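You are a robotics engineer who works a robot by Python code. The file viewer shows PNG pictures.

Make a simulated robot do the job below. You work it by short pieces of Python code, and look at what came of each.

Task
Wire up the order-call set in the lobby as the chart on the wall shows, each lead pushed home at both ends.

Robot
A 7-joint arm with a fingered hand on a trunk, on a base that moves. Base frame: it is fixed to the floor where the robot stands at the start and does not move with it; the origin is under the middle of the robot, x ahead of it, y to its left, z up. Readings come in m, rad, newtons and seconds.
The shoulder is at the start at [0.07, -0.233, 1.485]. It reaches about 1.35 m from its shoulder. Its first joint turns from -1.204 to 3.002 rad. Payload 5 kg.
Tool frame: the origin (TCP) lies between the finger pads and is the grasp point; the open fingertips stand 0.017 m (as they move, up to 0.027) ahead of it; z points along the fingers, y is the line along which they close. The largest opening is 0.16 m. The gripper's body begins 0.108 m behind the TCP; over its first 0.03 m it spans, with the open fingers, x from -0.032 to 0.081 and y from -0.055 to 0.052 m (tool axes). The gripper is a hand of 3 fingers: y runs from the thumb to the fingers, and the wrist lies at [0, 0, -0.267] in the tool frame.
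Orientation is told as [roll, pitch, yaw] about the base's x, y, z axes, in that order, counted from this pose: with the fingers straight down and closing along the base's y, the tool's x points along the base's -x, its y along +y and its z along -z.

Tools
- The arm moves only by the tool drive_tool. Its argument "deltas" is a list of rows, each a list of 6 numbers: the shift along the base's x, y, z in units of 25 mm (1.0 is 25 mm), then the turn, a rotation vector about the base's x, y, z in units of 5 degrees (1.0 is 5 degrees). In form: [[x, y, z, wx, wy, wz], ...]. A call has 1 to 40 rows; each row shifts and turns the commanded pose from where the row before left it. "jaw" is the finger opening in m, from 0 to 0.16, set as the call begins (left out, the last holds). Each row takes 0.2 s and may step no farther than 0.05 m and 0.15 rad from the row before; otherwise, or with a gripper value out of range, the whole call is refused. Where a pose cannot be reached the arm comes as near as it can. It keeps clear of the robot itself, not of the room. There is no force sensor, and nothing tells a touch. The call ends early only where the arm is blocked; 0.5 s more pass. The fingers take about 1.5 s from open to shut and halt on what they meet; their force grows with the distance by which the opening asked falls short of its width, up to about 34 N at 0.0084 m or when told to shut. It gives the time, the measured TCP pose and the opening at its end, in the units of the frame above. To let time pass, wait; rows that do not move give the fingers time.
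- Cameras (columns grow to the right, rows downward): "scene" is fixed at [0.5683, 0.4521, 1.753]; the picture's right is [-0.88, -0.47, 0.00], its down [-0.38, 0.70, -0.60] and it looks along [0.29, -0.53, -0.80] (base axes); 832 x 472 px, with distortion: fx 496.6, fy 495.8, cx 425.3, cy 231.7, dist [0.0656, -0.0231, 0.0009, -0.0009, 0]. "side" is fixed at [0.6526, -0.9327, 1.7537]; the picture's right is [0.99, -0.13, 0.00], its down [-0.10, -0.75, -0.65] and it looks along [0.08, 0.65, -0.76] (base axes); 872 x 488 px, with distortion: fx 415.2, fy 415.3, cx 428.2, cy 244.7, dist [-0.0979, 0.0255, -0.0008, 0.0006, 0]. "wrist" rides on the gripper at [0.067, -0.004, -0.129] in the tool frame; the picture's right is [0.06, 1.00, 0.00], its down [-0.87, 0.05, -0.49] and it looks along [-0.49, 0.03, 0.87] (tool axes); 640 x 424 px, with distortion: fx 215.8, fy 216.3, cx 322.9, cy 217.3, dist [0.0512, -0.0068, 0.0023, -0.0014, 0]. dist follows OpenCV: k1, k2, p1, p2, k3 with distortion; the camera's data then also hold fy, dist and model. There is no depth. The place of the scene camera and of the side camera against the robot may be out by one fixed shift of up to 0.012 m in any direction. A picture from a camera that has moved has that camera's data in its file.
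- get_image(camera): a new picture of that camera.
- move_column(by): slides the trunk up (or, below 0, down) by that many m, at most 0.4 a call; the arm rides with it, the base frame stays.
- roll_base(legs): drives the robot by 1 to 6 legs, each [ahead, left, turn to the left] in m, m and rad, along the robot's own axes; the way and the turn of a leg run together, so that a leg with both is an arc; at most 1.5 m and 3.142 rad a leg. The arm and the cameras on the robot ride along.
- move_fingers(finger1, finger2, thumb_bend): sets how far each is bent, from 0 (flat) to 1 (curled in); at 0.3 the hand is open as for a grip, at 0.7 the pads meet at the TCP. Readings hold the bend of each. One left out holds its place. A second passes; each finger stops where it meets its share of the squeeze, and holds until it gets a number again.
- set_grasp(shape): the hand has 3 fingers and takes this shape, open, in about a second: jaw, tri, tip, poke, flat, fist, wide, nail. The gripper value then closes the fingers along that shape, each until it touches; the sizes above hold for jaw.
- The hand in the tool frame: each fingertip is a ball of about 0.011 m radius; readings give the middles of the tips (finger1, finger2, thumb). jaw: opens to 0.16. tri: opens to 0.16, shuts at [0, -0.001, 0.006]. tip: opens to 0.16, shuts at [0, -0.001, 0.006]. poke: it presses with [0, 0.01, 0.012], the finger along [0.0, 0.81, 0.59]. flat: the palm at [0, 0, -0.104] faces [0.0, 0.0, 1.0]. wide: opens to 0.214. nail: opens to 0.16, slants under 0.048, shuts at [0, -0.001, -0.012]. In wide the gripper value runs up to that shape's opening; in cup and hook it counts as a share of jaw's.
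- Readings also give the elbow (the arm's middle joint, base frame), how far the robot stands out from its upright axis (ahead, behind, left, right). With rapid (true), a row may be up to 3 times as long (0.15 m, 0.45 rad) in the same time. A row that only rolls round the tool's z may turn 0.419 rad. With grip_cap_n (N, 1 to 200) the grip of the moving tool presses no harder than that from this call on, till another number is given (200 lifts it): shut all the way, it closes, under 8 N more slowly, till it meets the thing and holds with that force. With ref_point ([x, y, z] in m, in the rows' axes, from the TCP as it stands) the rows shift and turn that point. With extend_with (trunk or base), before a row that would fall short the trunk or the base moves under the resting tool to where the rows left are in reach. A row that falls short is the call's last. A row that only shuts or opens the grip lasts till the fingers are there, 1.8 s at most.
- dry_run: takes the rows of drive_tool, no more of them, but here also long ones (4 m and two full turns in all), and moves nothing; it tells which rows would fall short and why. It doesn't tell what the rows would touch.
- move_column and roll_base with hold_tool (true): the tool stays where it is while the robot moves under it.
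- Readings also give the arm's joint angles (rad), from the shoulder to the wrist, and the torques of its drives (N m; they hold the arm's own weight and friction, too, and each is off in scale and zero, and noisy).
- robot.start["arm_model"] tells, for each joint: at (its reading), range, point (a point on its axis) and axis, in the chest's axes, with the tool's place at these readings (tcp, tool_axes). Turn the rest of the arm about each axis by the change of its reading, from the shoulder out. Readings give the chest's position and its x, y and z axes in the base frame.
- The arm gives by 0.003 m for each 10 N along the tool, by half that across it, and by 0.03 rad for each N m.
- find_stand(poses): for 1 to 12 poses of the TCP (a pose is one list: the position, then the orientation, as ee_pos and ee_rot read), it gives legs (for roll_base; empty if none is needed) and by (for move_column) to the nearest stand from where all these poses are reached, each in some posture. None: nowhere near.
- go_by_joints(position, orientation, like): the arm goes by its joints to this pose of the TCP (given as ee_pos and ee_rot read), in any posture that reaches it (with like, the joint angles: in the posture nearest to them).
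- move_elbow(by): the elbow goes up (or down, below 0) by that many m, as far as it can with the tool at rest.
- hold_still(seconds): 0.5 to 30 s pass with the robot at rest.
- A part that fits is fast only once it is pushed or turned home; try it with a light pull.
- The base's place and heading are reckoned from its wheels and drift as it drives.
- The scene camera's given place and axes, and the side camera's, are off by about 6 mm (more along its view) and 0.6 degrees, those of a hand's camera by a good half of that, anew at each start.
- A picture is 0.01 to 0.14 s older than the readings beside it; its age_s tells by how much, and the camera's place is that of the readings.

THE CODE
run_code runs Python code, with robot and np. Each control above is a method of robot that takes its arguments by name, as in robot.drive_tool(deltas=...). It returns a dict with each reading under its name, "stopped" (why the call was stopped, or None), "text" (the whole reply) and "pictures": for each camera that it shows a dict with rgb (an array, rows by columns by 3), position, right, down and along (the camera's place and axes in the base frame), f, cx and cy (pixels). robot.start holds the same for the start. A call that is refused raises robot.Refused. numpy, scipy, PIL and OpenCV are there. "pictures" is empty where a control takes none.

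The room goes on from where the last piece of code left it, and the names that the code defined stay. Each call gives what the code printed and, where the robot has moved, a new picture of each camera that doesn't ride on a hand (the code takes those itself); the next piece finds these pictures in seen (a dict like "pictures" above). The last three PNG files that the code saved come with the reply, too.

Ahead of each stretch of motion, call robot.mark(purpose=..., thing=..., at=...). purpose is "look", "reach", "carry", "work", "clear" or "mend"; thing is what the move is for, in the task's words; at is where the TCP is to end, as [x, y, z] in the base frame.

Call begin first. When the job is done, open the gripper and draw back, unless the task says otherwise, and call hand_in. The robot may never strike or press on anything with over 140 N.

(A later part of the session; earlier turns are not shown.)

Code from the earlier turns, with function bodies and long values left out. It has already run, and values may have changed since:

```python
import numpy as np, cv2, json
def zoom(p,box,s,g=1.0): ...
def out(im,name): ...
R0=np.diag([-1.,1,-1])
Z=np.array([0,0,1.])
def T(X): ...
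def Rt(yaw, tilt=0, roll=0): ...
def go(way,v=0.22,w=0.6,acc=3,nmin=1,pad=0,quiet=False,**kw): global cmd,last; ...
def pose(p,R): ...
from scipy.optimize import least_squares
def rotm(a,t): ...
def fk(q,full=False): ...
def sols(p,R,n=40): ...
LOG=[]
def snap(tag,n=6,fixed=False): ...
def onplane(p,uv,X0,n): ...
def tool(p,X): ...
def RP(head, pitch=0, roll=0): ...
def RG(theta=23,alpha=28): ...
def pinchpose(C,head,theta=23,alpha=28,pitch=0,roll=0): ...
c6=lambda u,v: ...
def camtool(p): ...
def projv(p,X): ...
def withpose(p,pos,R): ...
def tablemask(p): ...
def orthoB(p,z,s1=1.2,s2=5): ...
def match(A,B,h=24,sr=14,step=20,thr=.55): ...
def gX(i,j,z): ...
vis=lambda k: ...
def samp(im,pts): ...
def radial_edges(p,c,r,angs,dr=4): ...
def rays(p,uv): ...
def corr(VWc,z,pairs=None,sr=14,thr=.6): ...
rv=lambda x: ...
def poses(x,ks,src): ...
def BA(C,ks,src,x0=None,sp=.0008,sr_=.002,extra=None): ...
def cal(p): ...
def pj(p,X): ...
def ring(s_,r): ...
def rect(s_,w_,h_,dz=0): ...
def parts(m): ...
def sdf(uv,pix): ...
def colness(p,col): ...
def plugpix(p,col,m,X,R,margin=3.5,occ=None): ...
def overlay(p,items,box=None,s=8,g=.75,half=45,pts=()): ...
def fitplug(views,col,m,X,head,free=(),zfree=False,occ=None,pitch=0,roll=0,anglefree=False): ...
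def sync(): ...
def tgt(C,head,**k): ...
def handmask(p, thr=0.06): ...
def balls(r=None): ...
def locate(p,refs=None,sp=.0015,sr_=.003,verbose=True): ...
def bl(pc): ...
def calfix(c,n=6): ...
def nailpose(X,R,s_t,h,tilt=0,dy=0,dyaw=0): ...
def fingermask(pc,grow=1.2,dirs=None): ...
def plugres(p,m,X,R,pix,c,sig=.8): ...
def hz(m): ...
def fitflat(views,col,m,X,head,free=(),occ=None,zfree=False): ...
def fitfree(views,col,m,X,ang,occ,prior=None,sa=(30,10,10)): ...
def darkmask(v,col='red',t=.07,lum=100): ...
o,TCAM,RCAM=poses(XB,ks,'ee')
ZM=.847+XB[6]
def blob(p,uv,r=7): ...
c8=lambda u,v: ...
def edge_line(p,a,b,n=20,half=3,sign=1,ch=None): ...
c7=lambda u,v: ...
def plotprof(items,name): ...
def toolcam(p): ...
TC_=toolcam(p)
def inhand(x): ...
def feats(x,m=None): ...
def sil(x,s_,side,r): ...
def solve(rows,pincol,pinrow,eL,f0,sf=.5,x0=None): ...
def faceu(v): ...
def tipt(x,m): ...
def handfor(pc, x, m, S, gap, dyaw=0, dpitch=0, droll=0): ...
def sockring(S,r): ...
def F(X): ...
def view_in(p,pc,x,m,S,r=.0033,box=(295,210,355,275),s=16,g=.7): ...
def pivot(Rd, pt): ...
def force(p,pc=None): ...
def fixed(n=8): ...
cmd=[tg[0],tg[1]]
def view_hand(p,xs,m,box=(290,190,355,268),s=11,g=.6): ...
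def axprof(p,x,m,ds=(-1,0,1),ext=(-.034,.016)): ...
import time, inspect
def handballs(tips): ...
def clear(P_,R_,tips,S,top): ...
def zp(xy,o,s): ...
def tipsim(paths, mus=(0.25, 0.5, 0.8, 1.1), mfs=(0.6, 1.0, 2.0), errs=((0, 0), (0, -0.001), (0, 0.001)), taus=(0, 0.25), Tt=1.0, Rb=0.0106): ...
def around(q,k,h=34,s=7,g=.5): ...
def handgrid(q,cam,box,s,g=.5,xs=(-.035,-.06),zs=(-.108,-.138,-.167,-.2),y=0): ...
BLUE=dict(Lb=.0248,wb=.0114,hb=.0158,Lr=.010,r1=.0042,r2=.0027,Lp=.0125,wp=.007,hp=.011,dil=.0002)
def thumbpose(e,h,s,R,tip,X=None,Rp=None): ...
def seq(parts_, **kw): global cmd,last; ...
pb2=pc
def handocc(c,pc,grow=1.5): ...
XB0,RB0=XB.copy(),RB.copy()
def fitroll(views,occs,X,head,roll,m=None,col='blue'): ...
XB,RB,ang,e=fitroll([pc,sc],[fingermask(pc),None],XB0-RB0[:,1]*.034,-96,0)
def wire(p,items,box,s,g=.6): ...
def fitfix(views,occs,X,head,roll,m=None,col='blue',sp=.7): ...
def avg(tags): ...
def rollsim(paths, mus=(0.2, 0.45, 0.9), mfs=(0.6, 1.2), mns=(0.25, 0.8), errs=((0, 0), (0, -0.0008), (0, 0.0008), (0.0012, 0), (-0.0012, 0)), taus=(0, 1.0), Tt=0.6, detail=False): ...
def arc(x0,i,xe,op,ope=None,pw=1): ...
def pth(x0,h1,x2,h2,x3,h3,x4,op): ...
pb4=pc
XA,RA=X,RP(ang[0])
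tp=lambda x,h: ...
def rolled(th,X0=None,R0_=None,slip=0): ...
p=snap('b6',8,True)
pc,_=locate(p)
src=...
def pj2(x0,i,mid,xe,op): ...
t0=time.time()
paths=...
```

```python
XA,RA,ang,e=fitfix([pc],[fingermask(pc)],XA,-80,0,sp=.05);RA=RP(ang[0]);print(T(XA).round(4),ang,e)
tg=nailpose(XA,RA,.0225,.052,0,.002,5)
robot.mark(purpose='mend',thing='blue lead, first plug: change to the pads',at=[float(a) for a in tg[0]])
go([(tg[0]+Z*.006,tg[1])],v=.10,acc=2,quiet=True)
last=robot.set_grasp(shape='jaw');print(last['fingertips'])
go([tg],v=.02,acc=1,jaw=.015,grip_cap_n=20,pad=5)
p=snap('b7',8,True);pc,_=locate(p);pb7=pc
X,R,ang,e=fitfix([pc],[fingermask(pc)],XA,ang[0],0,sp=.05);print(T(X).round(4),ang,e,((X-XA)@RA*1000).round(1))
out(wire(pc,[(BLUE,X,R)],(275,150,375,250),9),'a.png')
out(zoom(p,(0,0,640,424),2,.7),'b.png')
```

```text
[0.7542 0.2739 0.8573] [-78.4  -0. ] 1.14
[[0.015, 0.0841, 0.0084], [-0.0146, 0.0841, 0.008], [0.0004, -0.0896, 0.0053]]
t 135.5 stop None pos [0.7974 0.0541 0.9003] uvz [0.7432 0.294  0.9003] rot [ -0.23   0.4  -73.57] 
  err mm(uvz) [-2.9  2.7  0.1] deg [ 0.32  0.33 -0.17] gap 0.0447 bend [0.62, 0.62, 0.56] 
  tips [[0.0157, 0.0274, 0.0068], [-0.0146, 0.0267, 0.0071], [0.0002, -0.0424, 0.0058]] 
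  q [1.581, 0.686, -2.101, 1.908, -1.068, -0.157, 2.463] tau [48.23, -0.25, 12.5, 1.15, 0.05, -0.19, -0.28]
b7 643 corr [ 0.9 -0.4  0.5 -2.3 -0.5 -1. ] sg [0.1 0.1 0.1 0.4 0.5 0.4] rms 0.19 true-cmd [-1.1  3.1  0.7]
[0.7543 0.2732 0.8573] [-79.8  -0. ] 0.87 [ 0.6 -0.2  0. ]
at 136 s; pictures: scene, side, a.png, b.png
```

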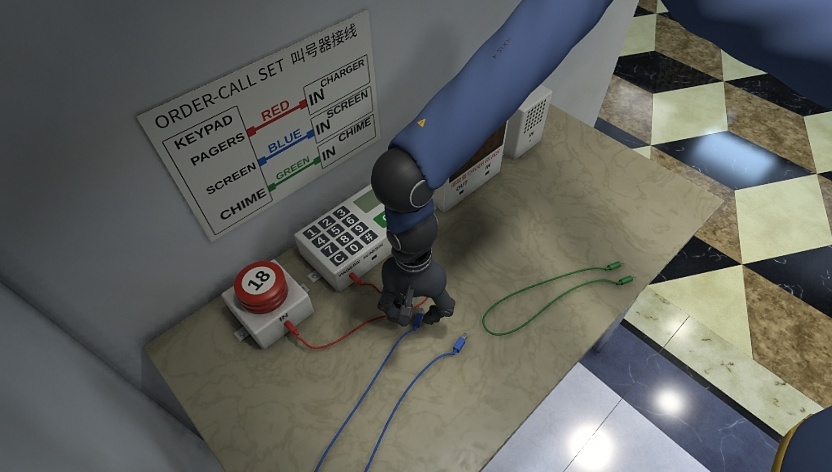

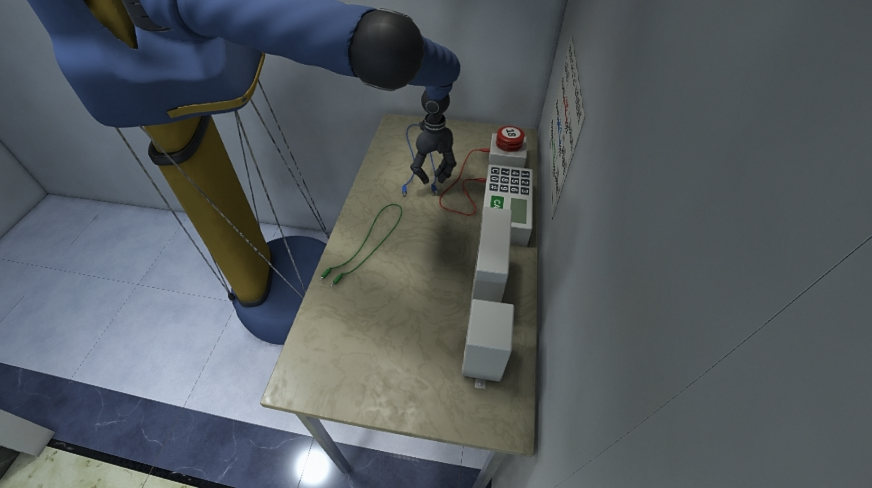

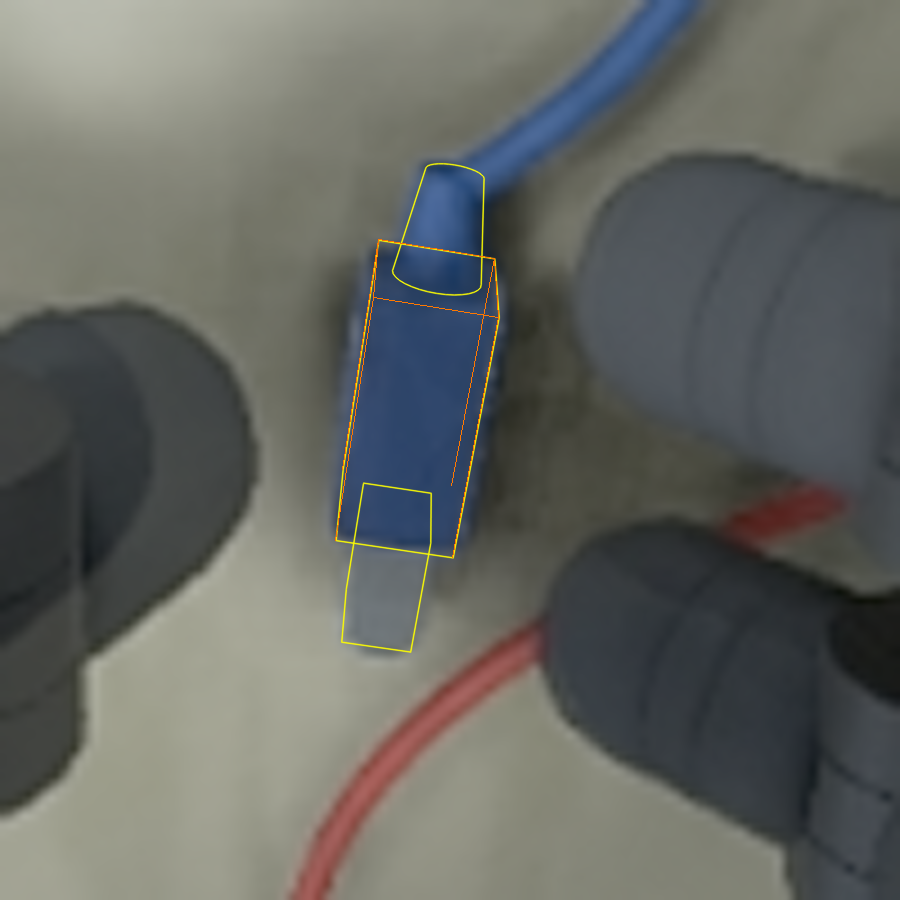

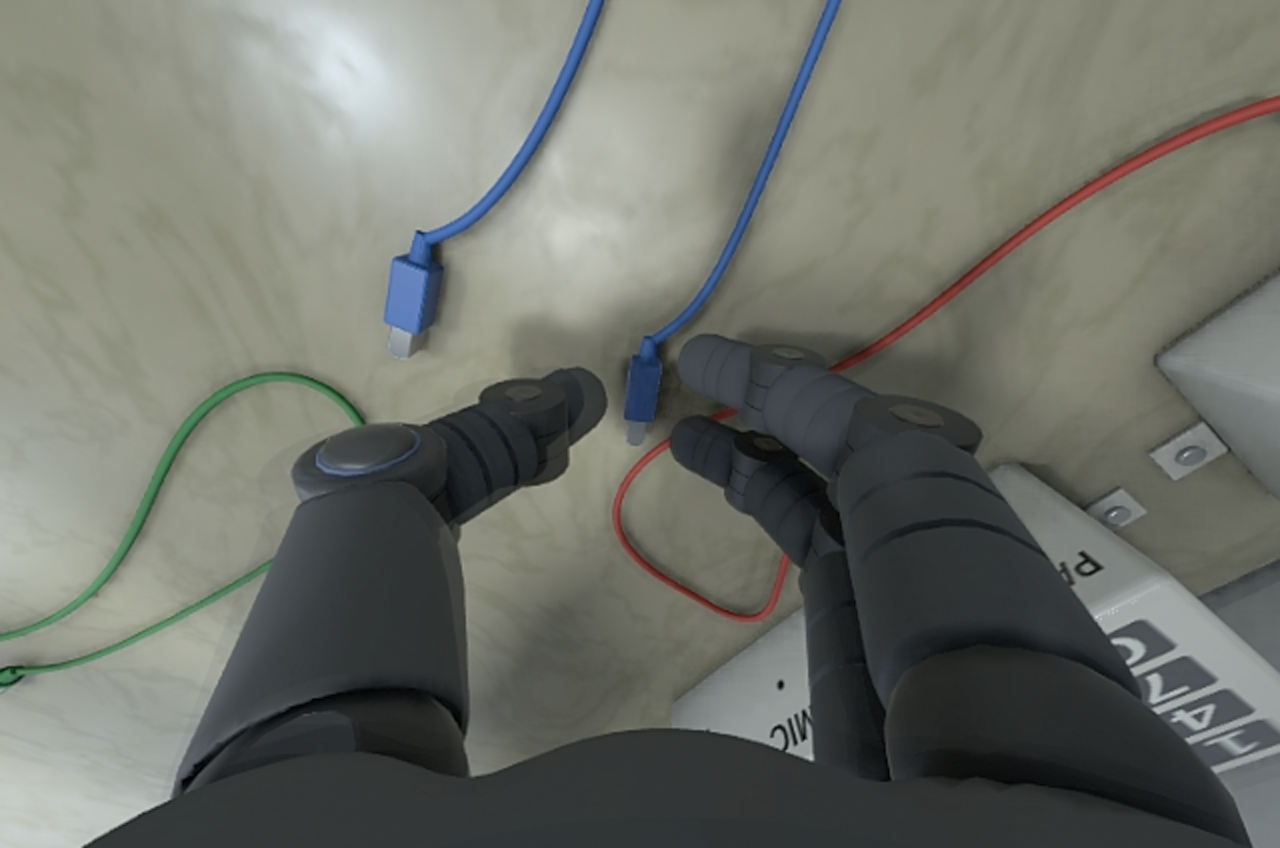

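```python
BLUE['wb']=.0117
XA,RA=X,RP(-79.3);OFF=pc['ee']-cmd[0]
Rs=Rt(-79.3+4.5);tip=np.array([0,-.0194,.005])
tp=lambda x,h: thumbpose(-.0058-x/1000,h/1000,.0205,Rs,tip,XA,RA)
robot.mark(purpose='work',thing='roll the blue plug flat into the grip',at=[float(a) for a in tp(18,14.7)[0]])
seq([([tp(3.8,36),tp(3.3,30)],.03,2,0)])
p=snap('b8',6);pc,_=locate(p)
print('thumb',((bl(pc)[2]-XA)@RA*1000).round(1)+[0,5.8,7.9])
out(wire(pc,[(BLUE,XA,RA)],(275,150,375,260),8),'a.png')
```

```text
t 137.4 stop None pos [0.807  0.054  0.8836] uvz [0.7524 0.2968 0.8836] rot [ -0.23   0.29 -74.89] 
  err mm(uvz) [-2.4  1.9 -0.2] deg [ 0.22  0.3  -0.09] gap 0.0153 bend [0.67, 0.67, 0.66] 
  tips [[0.0149, 0.0169, 0.0064], [-0.0142, 0.0171, 0.0059], [0.0003, -0.0188, 0.0049]] 
  q [1.555, 0.674, -2.098, 1.871, -1.056, -0.166, 2.463] tau [49.75, -0.37, 12.71, 0.72, -0.03, -0.12, -0.28]
b8 495 corr [ 0.7  0.8  0.7 -1.6 -3.8 -0.5] sg [0.1 0.1 0.1 0.5 0.6 0.4] rms 0.2 true-cmd [-1.   3.3  0.5]
thumb [-21.1  -2.6  30. ]
at 137 s; pictures: scene, side, a.png
```

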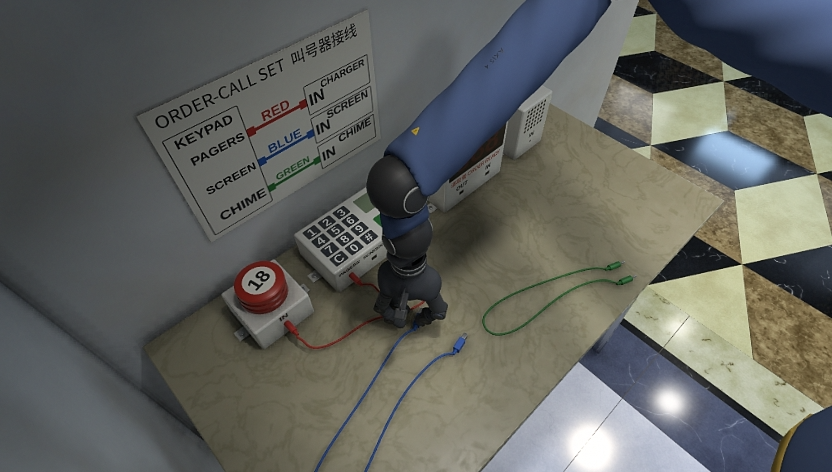

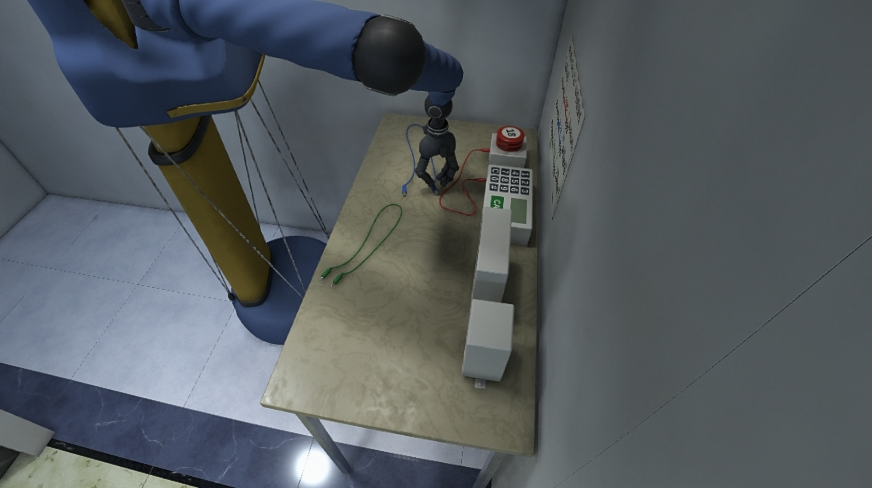

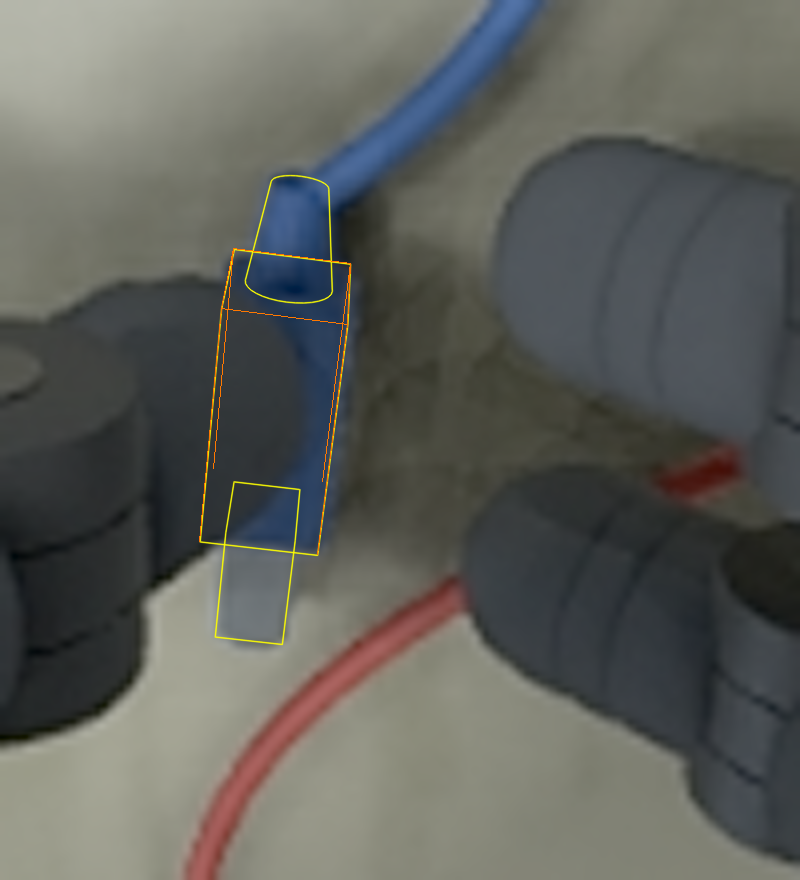

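```python
for x_,uv in ((0,(312.8,202)),(.015,(336.4,182.5)),(-.015,(332.4,221))): print((onplane(TC_,np.array(uv),np.array([0,0,.0055]),Z)*1000).round(1))
seq([([tp(3.5,25.2)],.010,1,1),([tp(7,24.9),tp(11,23.7)],.010,1,0)])
p=snap('b9',8,True);pc,_=locate(p)
print('thumb',((bl(pc)[2]-XA)@RA*1000).round(1)+[0,5.8,7.9])
out(zoom(p,(275,150,375,260),8,.55),'a.png')
out(np.hstack([wire(pc,[(BLUE,)+rolled(th)],(298,160,343,238),9,.55) for th in (0,20,40)]),'b.png')
out(zoom(p['side'],(420,170,455,205),24,.5),'c.png')
```

```text
[-0.5 -7.5  5.5]
[14.6  7.6  5.5]
[-15.    7.3   5.5]
t 139.5 stop None pos [0.8003 0.0525 0.8792] uvz [0.7465 0.2933 0.8792] rot [ -0.29   0.29 -74.89] 
  err mm(uvz) [-1.5  2.1  1.7] deg [ 0.2   0.35 -0.08] gap 0.0153 bend [0.67, 0.67, 0.66] 
  tips [[0.0149, 0.0169, 0.0064], [-0.0142, 0.0171, 0.0059], [0.0004, -0.0206, 0.005]] 
  q [1.555, 0.677, -2.114, 1.881, -1.042, -0.175, 2.466] tau [47.43, 0.5, 11.55, 1.07, 0.08, -0.5, -0.25]
b9 476 corr [-0.1  0.2 -0.2 -1.2 -4.4 -0.4] sg [0.1 0.1 0.1 0.5 0.7 0.5] rms 0.2 true-cmd [-0.9  2.7  1.6]
thumb [-20.4 -12.2  24.6]
at 139 s; pictures: scene, side, a.png, b.png, c.png
```

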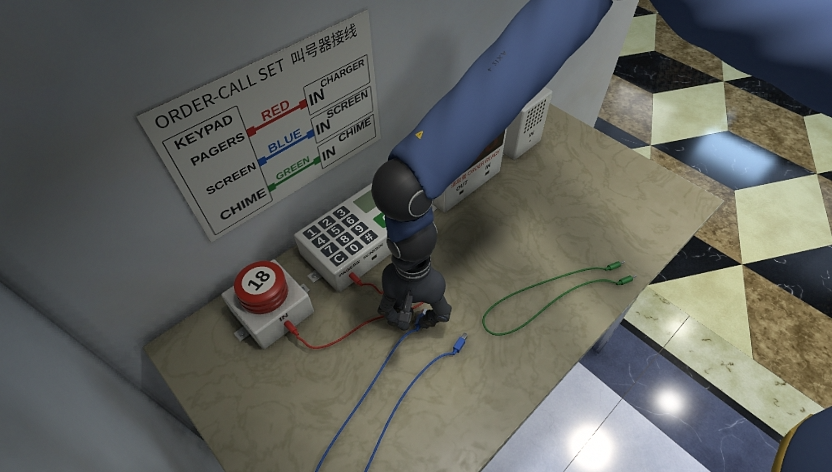

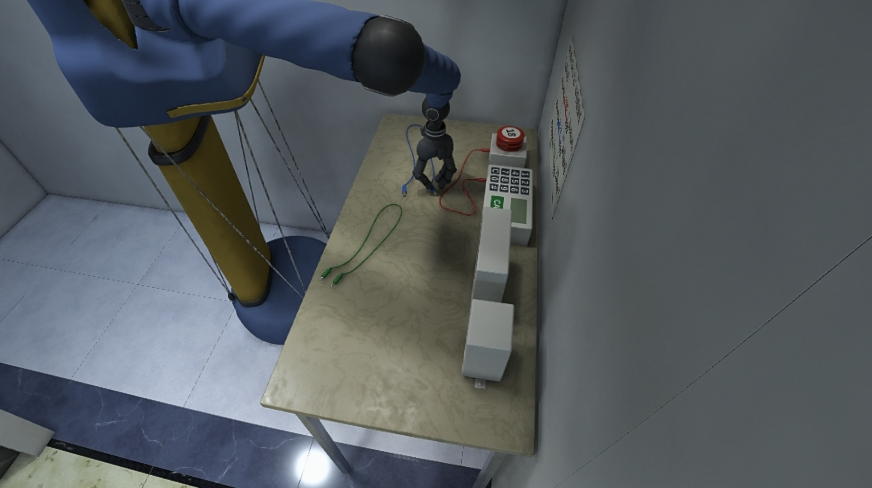

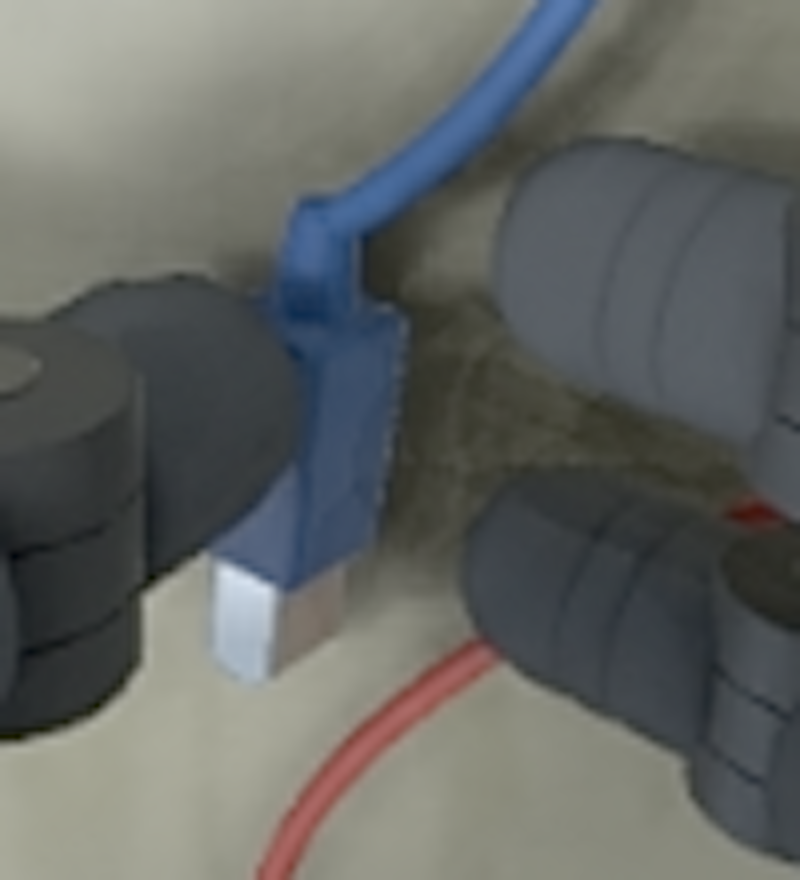

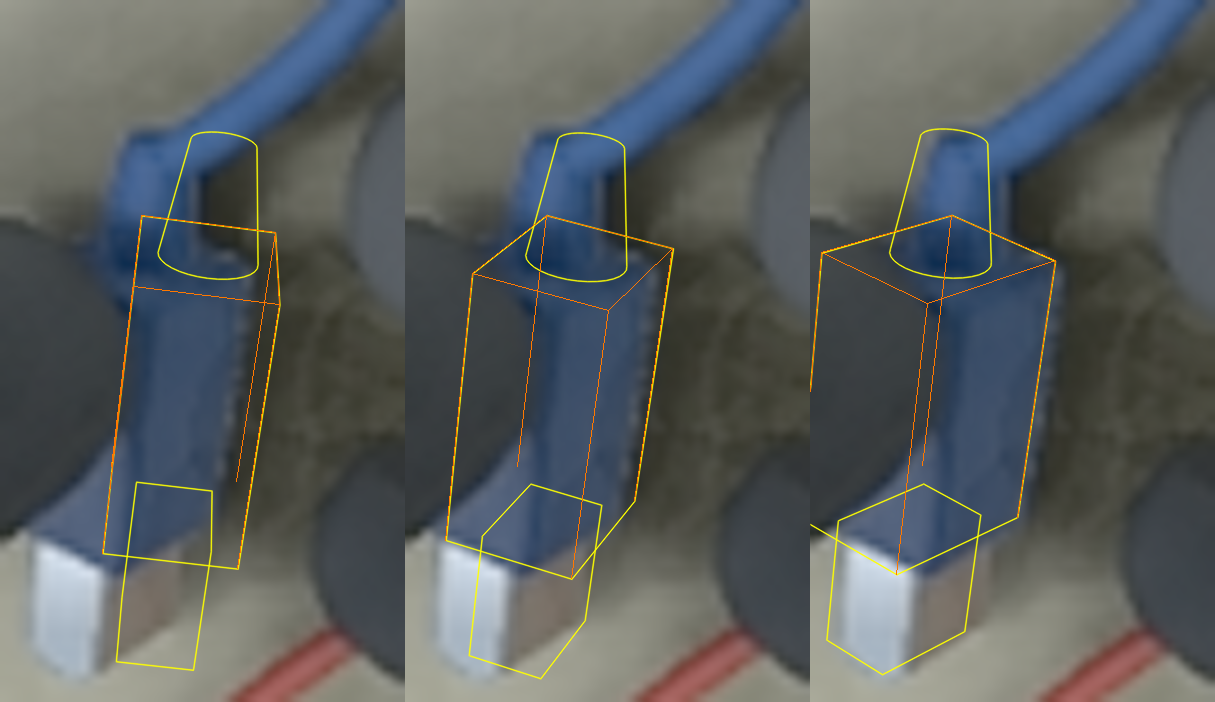

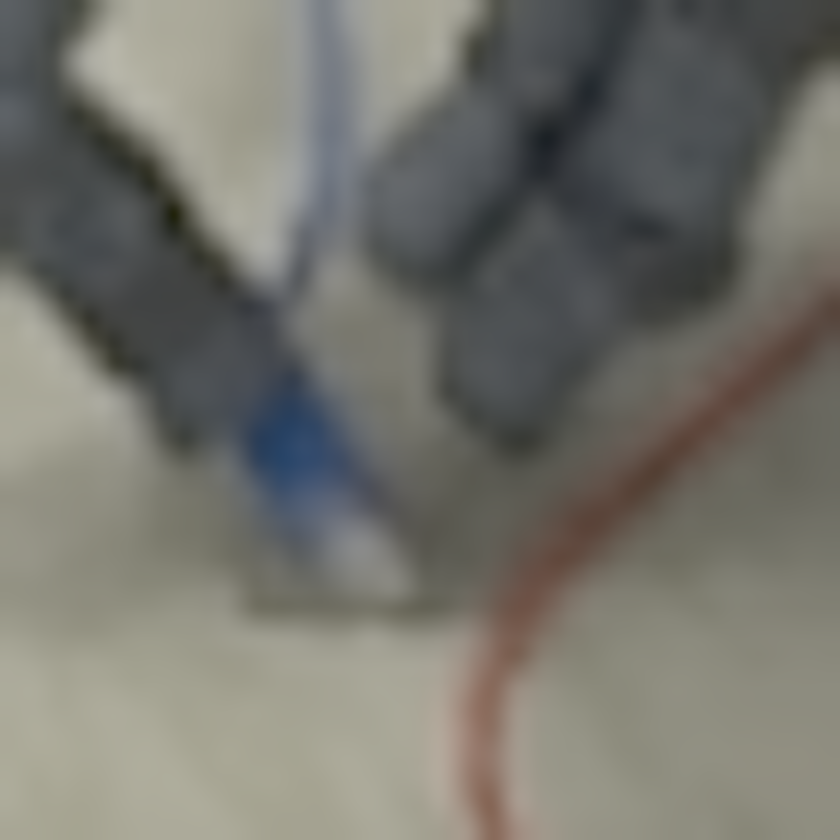

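```python
seq([([tp(14.6,22.0),tp(17.2,20.4),tp(19.5,18.6),tp(21.5,16.6),tp(23,14.6)],.012,1,1)])
p=snap('b10',8,True);pc,_=locate(p)
print('thumb',((bl(pc)[2]-XA)@RA*1000).round(1)+[0,5.8,7.9])
out(zoom(p,(275,150,375,260),8,.55),'a.png')
out(np.hstack([wire(pc,[(BLUE,)+rolled(th,slip=.003)],(300,165,345,243),9,.55) for th in (50,70,90)]),'b.png')
out(zoom(p['side'],(412,168,452,208),22,.5),'c.png')
```

```text
t 141.4 stop None pos [0.7877 0.0504 0.8693] uvz [0.7351 0.2875 0.8693] rot [ -0.23   0.29 -74.89] 
  err mm(uvz) [-2.3  2.   0.9] deg [ 0.22  0.3  -0.09] gap 0.0152 bend [0.67, 0.67, 0.67] 
  tips [[0.0148, 0.0185, 0.0067], [-0.0142, 0.0171, 0.0059], [0.0002, -0.0193, 0.0058]] 
  q [1.539, 0.686, -2.117, 1.897, -1.035, -0.199, 2.47] tau [47.9, -0.13, 12.0, 1.52, 0.04, -0.12, -0.26]
b10 470 corr [ 0.4 -0.  -0.  -1.6 -3.9 -0.4] sg [0.1 0.1 0.1 0.5 0.7 0.5] rms 0.2 true-cmd [-1.2  2.6  0.9]
thumb [-20.3 -23.1  14.1]
at 141 s; pictures: scene, side, a.png, b.png, c.png
```

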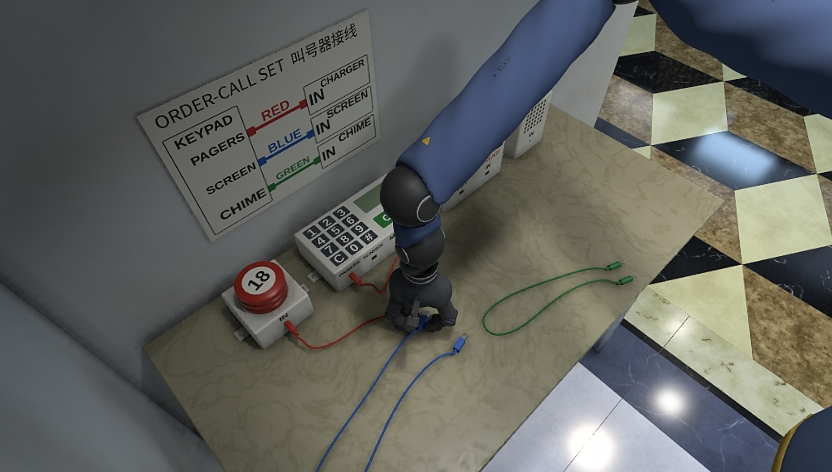

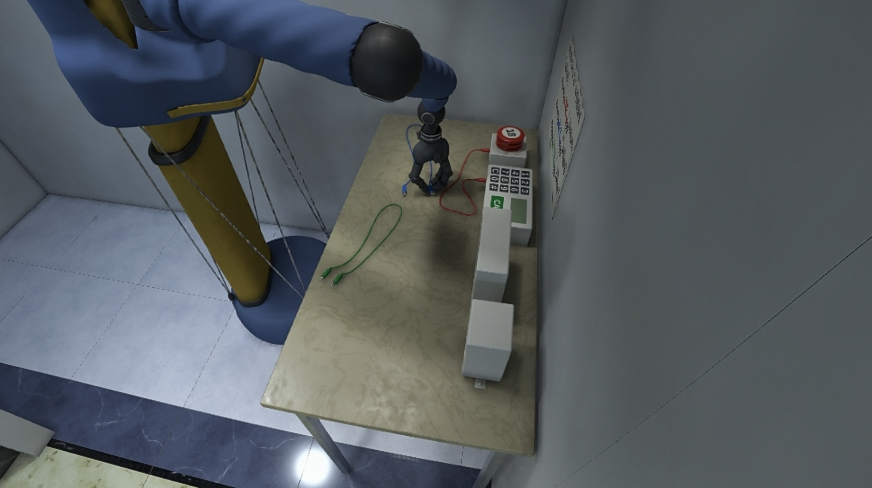

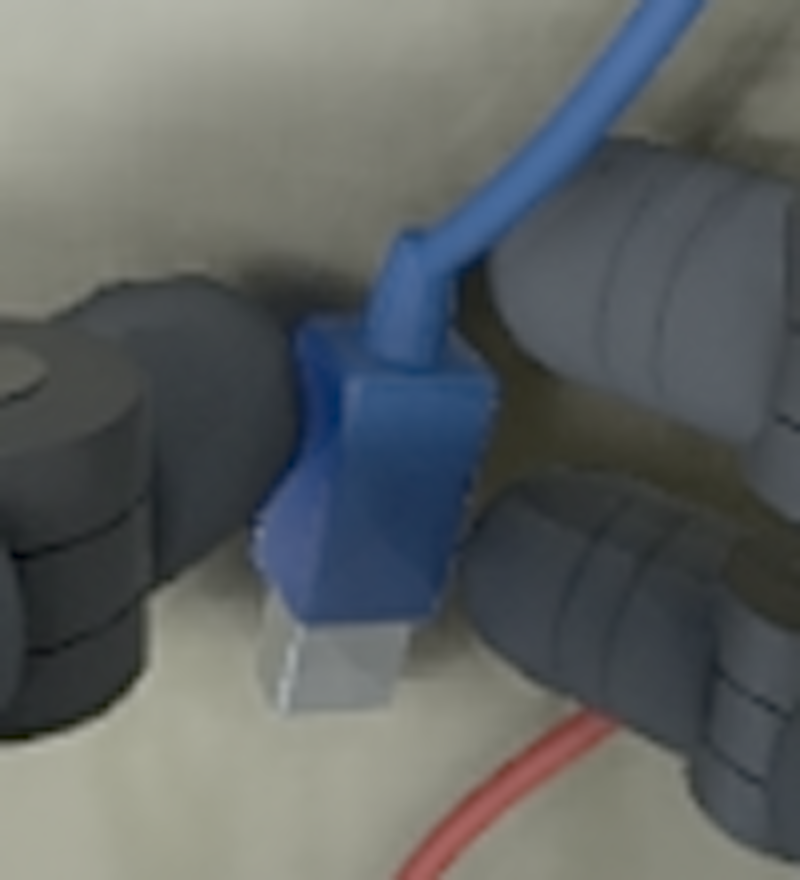

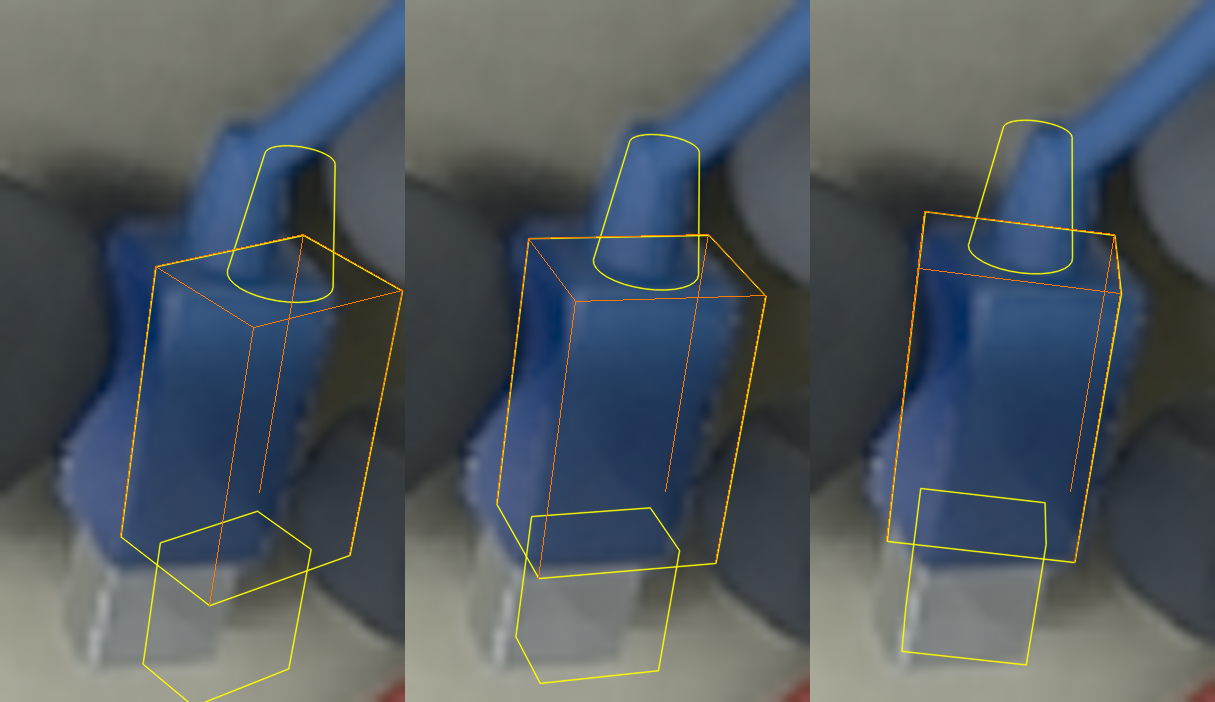

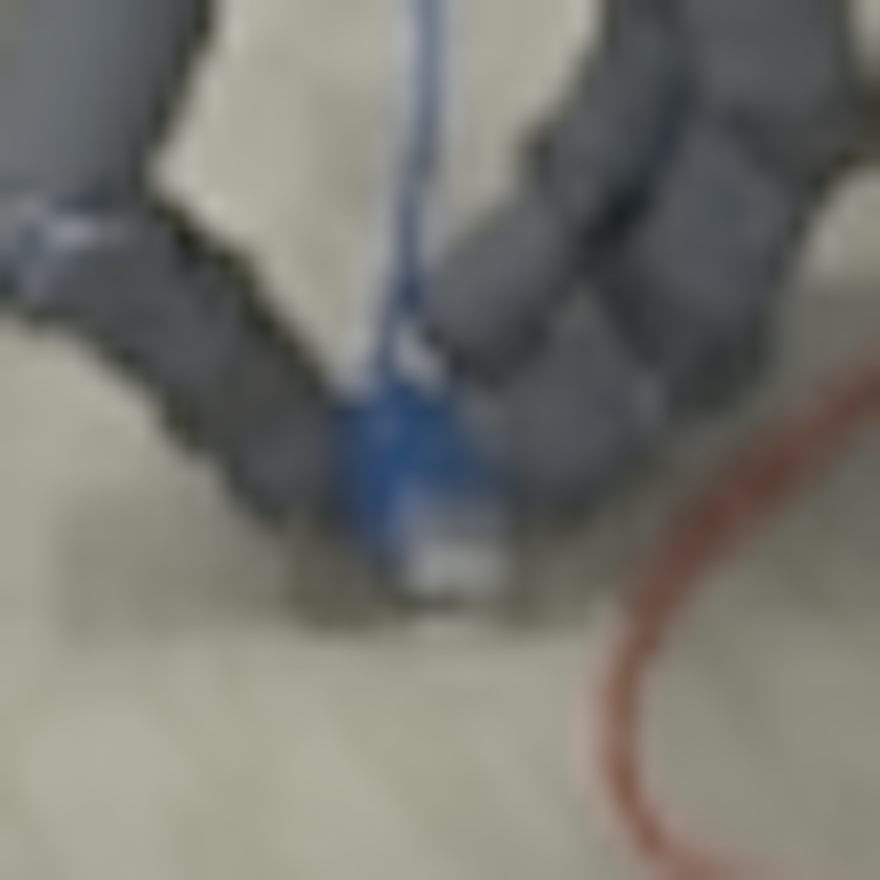

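```python
robot.mark(purpose='reach',thing='grip the blue plug',at=[float(a) for a in cmd[0]])
go([tuple(cmd)],acc=1,jaw=.004,grip_cap_n=8,pad=2)
p=snap('b11',8,True);pc,_=locate(p)
out(zoom(p,(275,150,375,260),8,.55),'a.png')
out(zoom(p['side'],(412,168,452,208),22,.5),'c.png')
```

```text
t 142.1 stop None pos [0.7878 0.0505 0.8695] uvz [0.7352 0.2876 0.8695] rot [ -0.23   0.23 -74.89] 
  err mm(uvz) [-2.3  2.1  1.1] deg [ 0.16  0.28 -0.09] gap 0.0071 bend [0.68, 0.68, 0.68] 
  tips [[0.0155, 0.014, 0.0062], [-0.0151, 0.0152, 0.0063], [-0.0002, -0.0169, 0.005]] 
  q [1.539, 0.684, -2.117, 1.895, -1.035, -0.197, 2.47] tau [47.1, 0.66, 11.78, 1.53, 0.16, -0.38, -0.27]
b11 454 corr [ 0.4  0.1 -0.1 -1.2 -3.6 -0.9] sg [0.1 0.1 0.1 0.5 0.7 0.5] rms 0.2 true-cmd [-1.1  2.8  1. ]
at 150 s; pictures: scene, side, a.png, c.png
```

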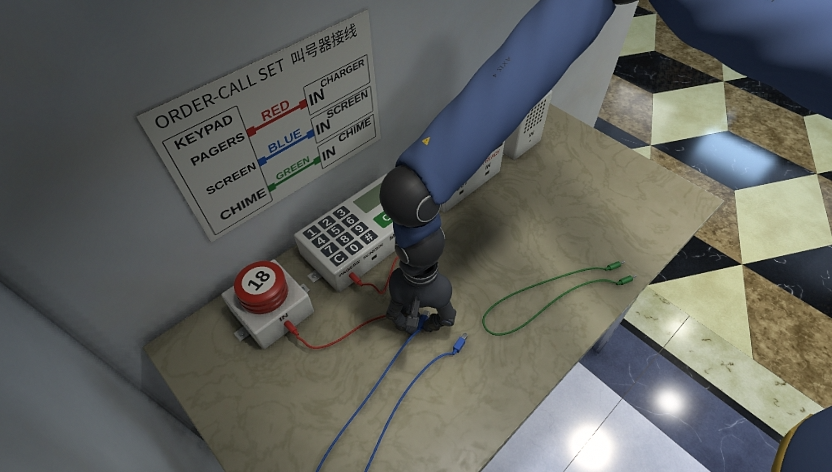

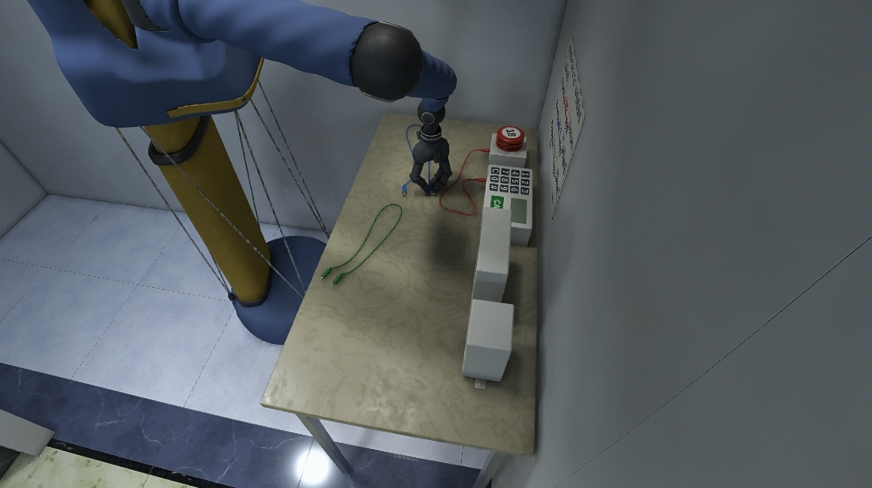

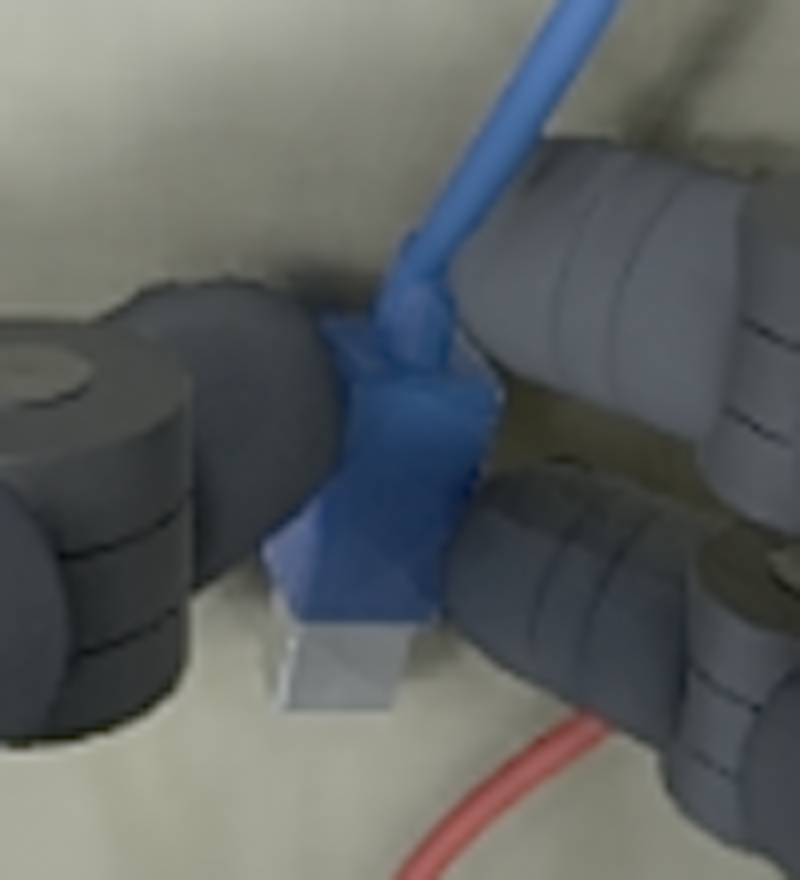

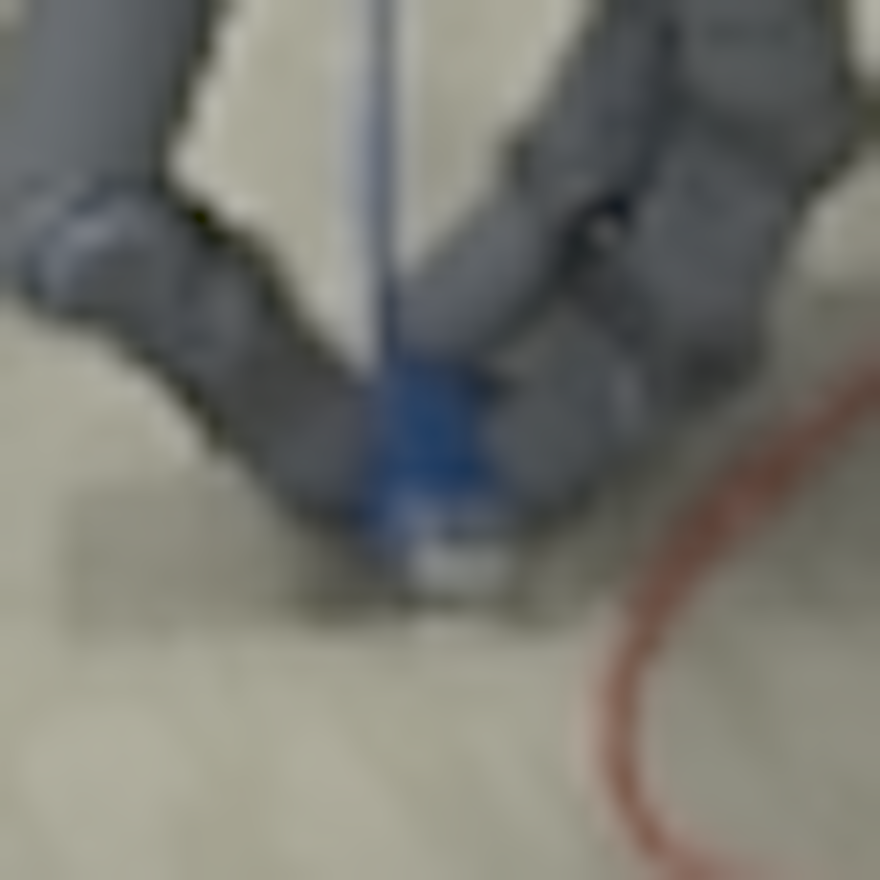

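```python
BLUE.update(wb=.0117,hb=.0159,wp=.0073,hp=.0113,Lp=.012)
def cornerpts(m):
    a,b=m['wb']/2-.0002,m['hb']/2-.0002;c,d=m['wp']/2,m['hp']/2-.0002
    D={}
    for nm,(se,sn) in dict(L=(-1,1),Q=(1,1),P=(1,-1),O=(-1,-1)).items():
        D['r'+nm]=np.array([-m['Lb'],se*a,sn*b]);D['f'+nm]=np.array([0,se*a,sn*b]);D['t'+nm]=np.array([m['Lp'],se*c,sn*d])
    D['end']=np.array([-m['Lb']-m['Lr'],0,0]);return D
def inh(x): return np.array([-x[0],x[1],x[2]])/1000,R0@RP(x[3],-x[4],x[5])
def pnp(obs,x0,prior=None,m=None,sg=.45):
    m=m or BLUE;D=cornerpts(m);Pm=np.array([D[k] for k in obs]);uv=np.array(list(obs.values()))
    def f(x):
        X,R=inh(x);r=((pj(TC_,Pm@R.T+X)-uv)/sg).ravel()
        return np.r_[r,prior(x,X,R)] if prior else r
    r=least_squares(f,x0);return r.x,np.sqrt(np.diag(np.linalg.inv(r.jac.T@r.jac))),np.sqrt(np.mean(r.fun**2))
o=(275,150)
obs={k:zp(v,o,8) for k,v in dict(rL=(320,322),rQ=(352,380),rP=(500,385),fL=(265,552),fQ=(295,622),fP=(432,622),tQ=(283,712),tP=(392,708)).items()}
def ontable(x,X,R):
    D=cornerpts(BLUE);return [((pc['ee']+pc['R']@(X+R@D[k]))[2]-ZM-.0002)/.0006 for k in('rO','fO')]
for pr in (None,ontable):
    x,sg,e=pnp(obs,[22,-3,11,-8,0,70],pr);print(x.round(1),sg.round(1),round(e,2))
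xb=x
out(np.hstack([wire(withpose(p,TCAM,RCAM),[(BLUE,)+inh(x)],(298,172,348,246),11,.55),zoom(p,(298,172,348,246),11,.55)]),'a.png')
X,R=inh(x)
for k,t in enumerate(p['tips']): print(k,((t-X)@R*1000).round(1))
```

```text
[24.  -2.7 16.7 -9.8 -2.5 71.8] [0.9 0.2 1.5 0.5 1.3 1.4] 1.32
[21.4 -2.7 12.4 -9.6  0.2 72.2] [0.3 0.2 0.4 0.4 0.8 1.3] 1.46
0 [-39.1   8.9  -8. ]
1 [ -9.1  10.8 -13.9]
2 [-18.5   1.6  19. ]
at 150 s; pictures: a.png
```

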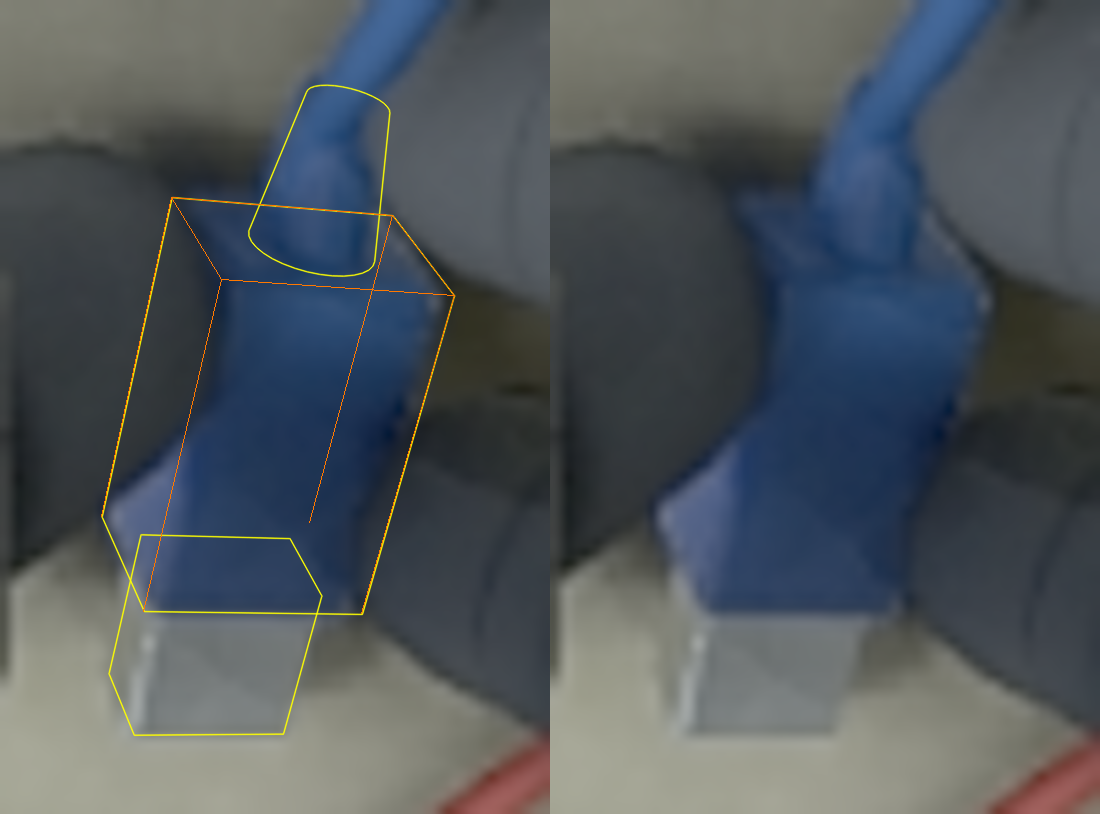

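```python
G={q['tag']:q for q in LOG}
pb10,_=locate(G['b10'])
for nm,q in (('a',pb4),('b',pb10),('c',pb2)):
    Xq,Rq=(XB,RB) if nm!='c' else (XB0,RB0)
    c=pj(q,Xq-Rq[:,0]*.011).astype(int);box=(c[0]-24,c[1]-42,c[0]+24,c[1]+42);print(nm,box)
    out(np.hstack([zoom(q,box,12,.7),wire(q,[(BLUE,Xq,Rq)],box,12,.7)]),nm+'.png')
```

```text
b10 470 corr [ 0.4 -0.  -0.  -1.6 -3.9 -0.4] sg [0.1 0.1 0.1 0.5 0.7 0.5] rms 0.2 true-cmd [-1.2  2.6  0.9]
a (np.int64(170), np.int64(128), np.int64(218), np.int64(212))
b (np.int64(175), np.int64(120), np.int64(223), np.int64(204))
c (np.int64(155), np.int64(102), np.int64(203), np.int64(186))
at 150 s; pictures: a.png, b.png, c.png
```

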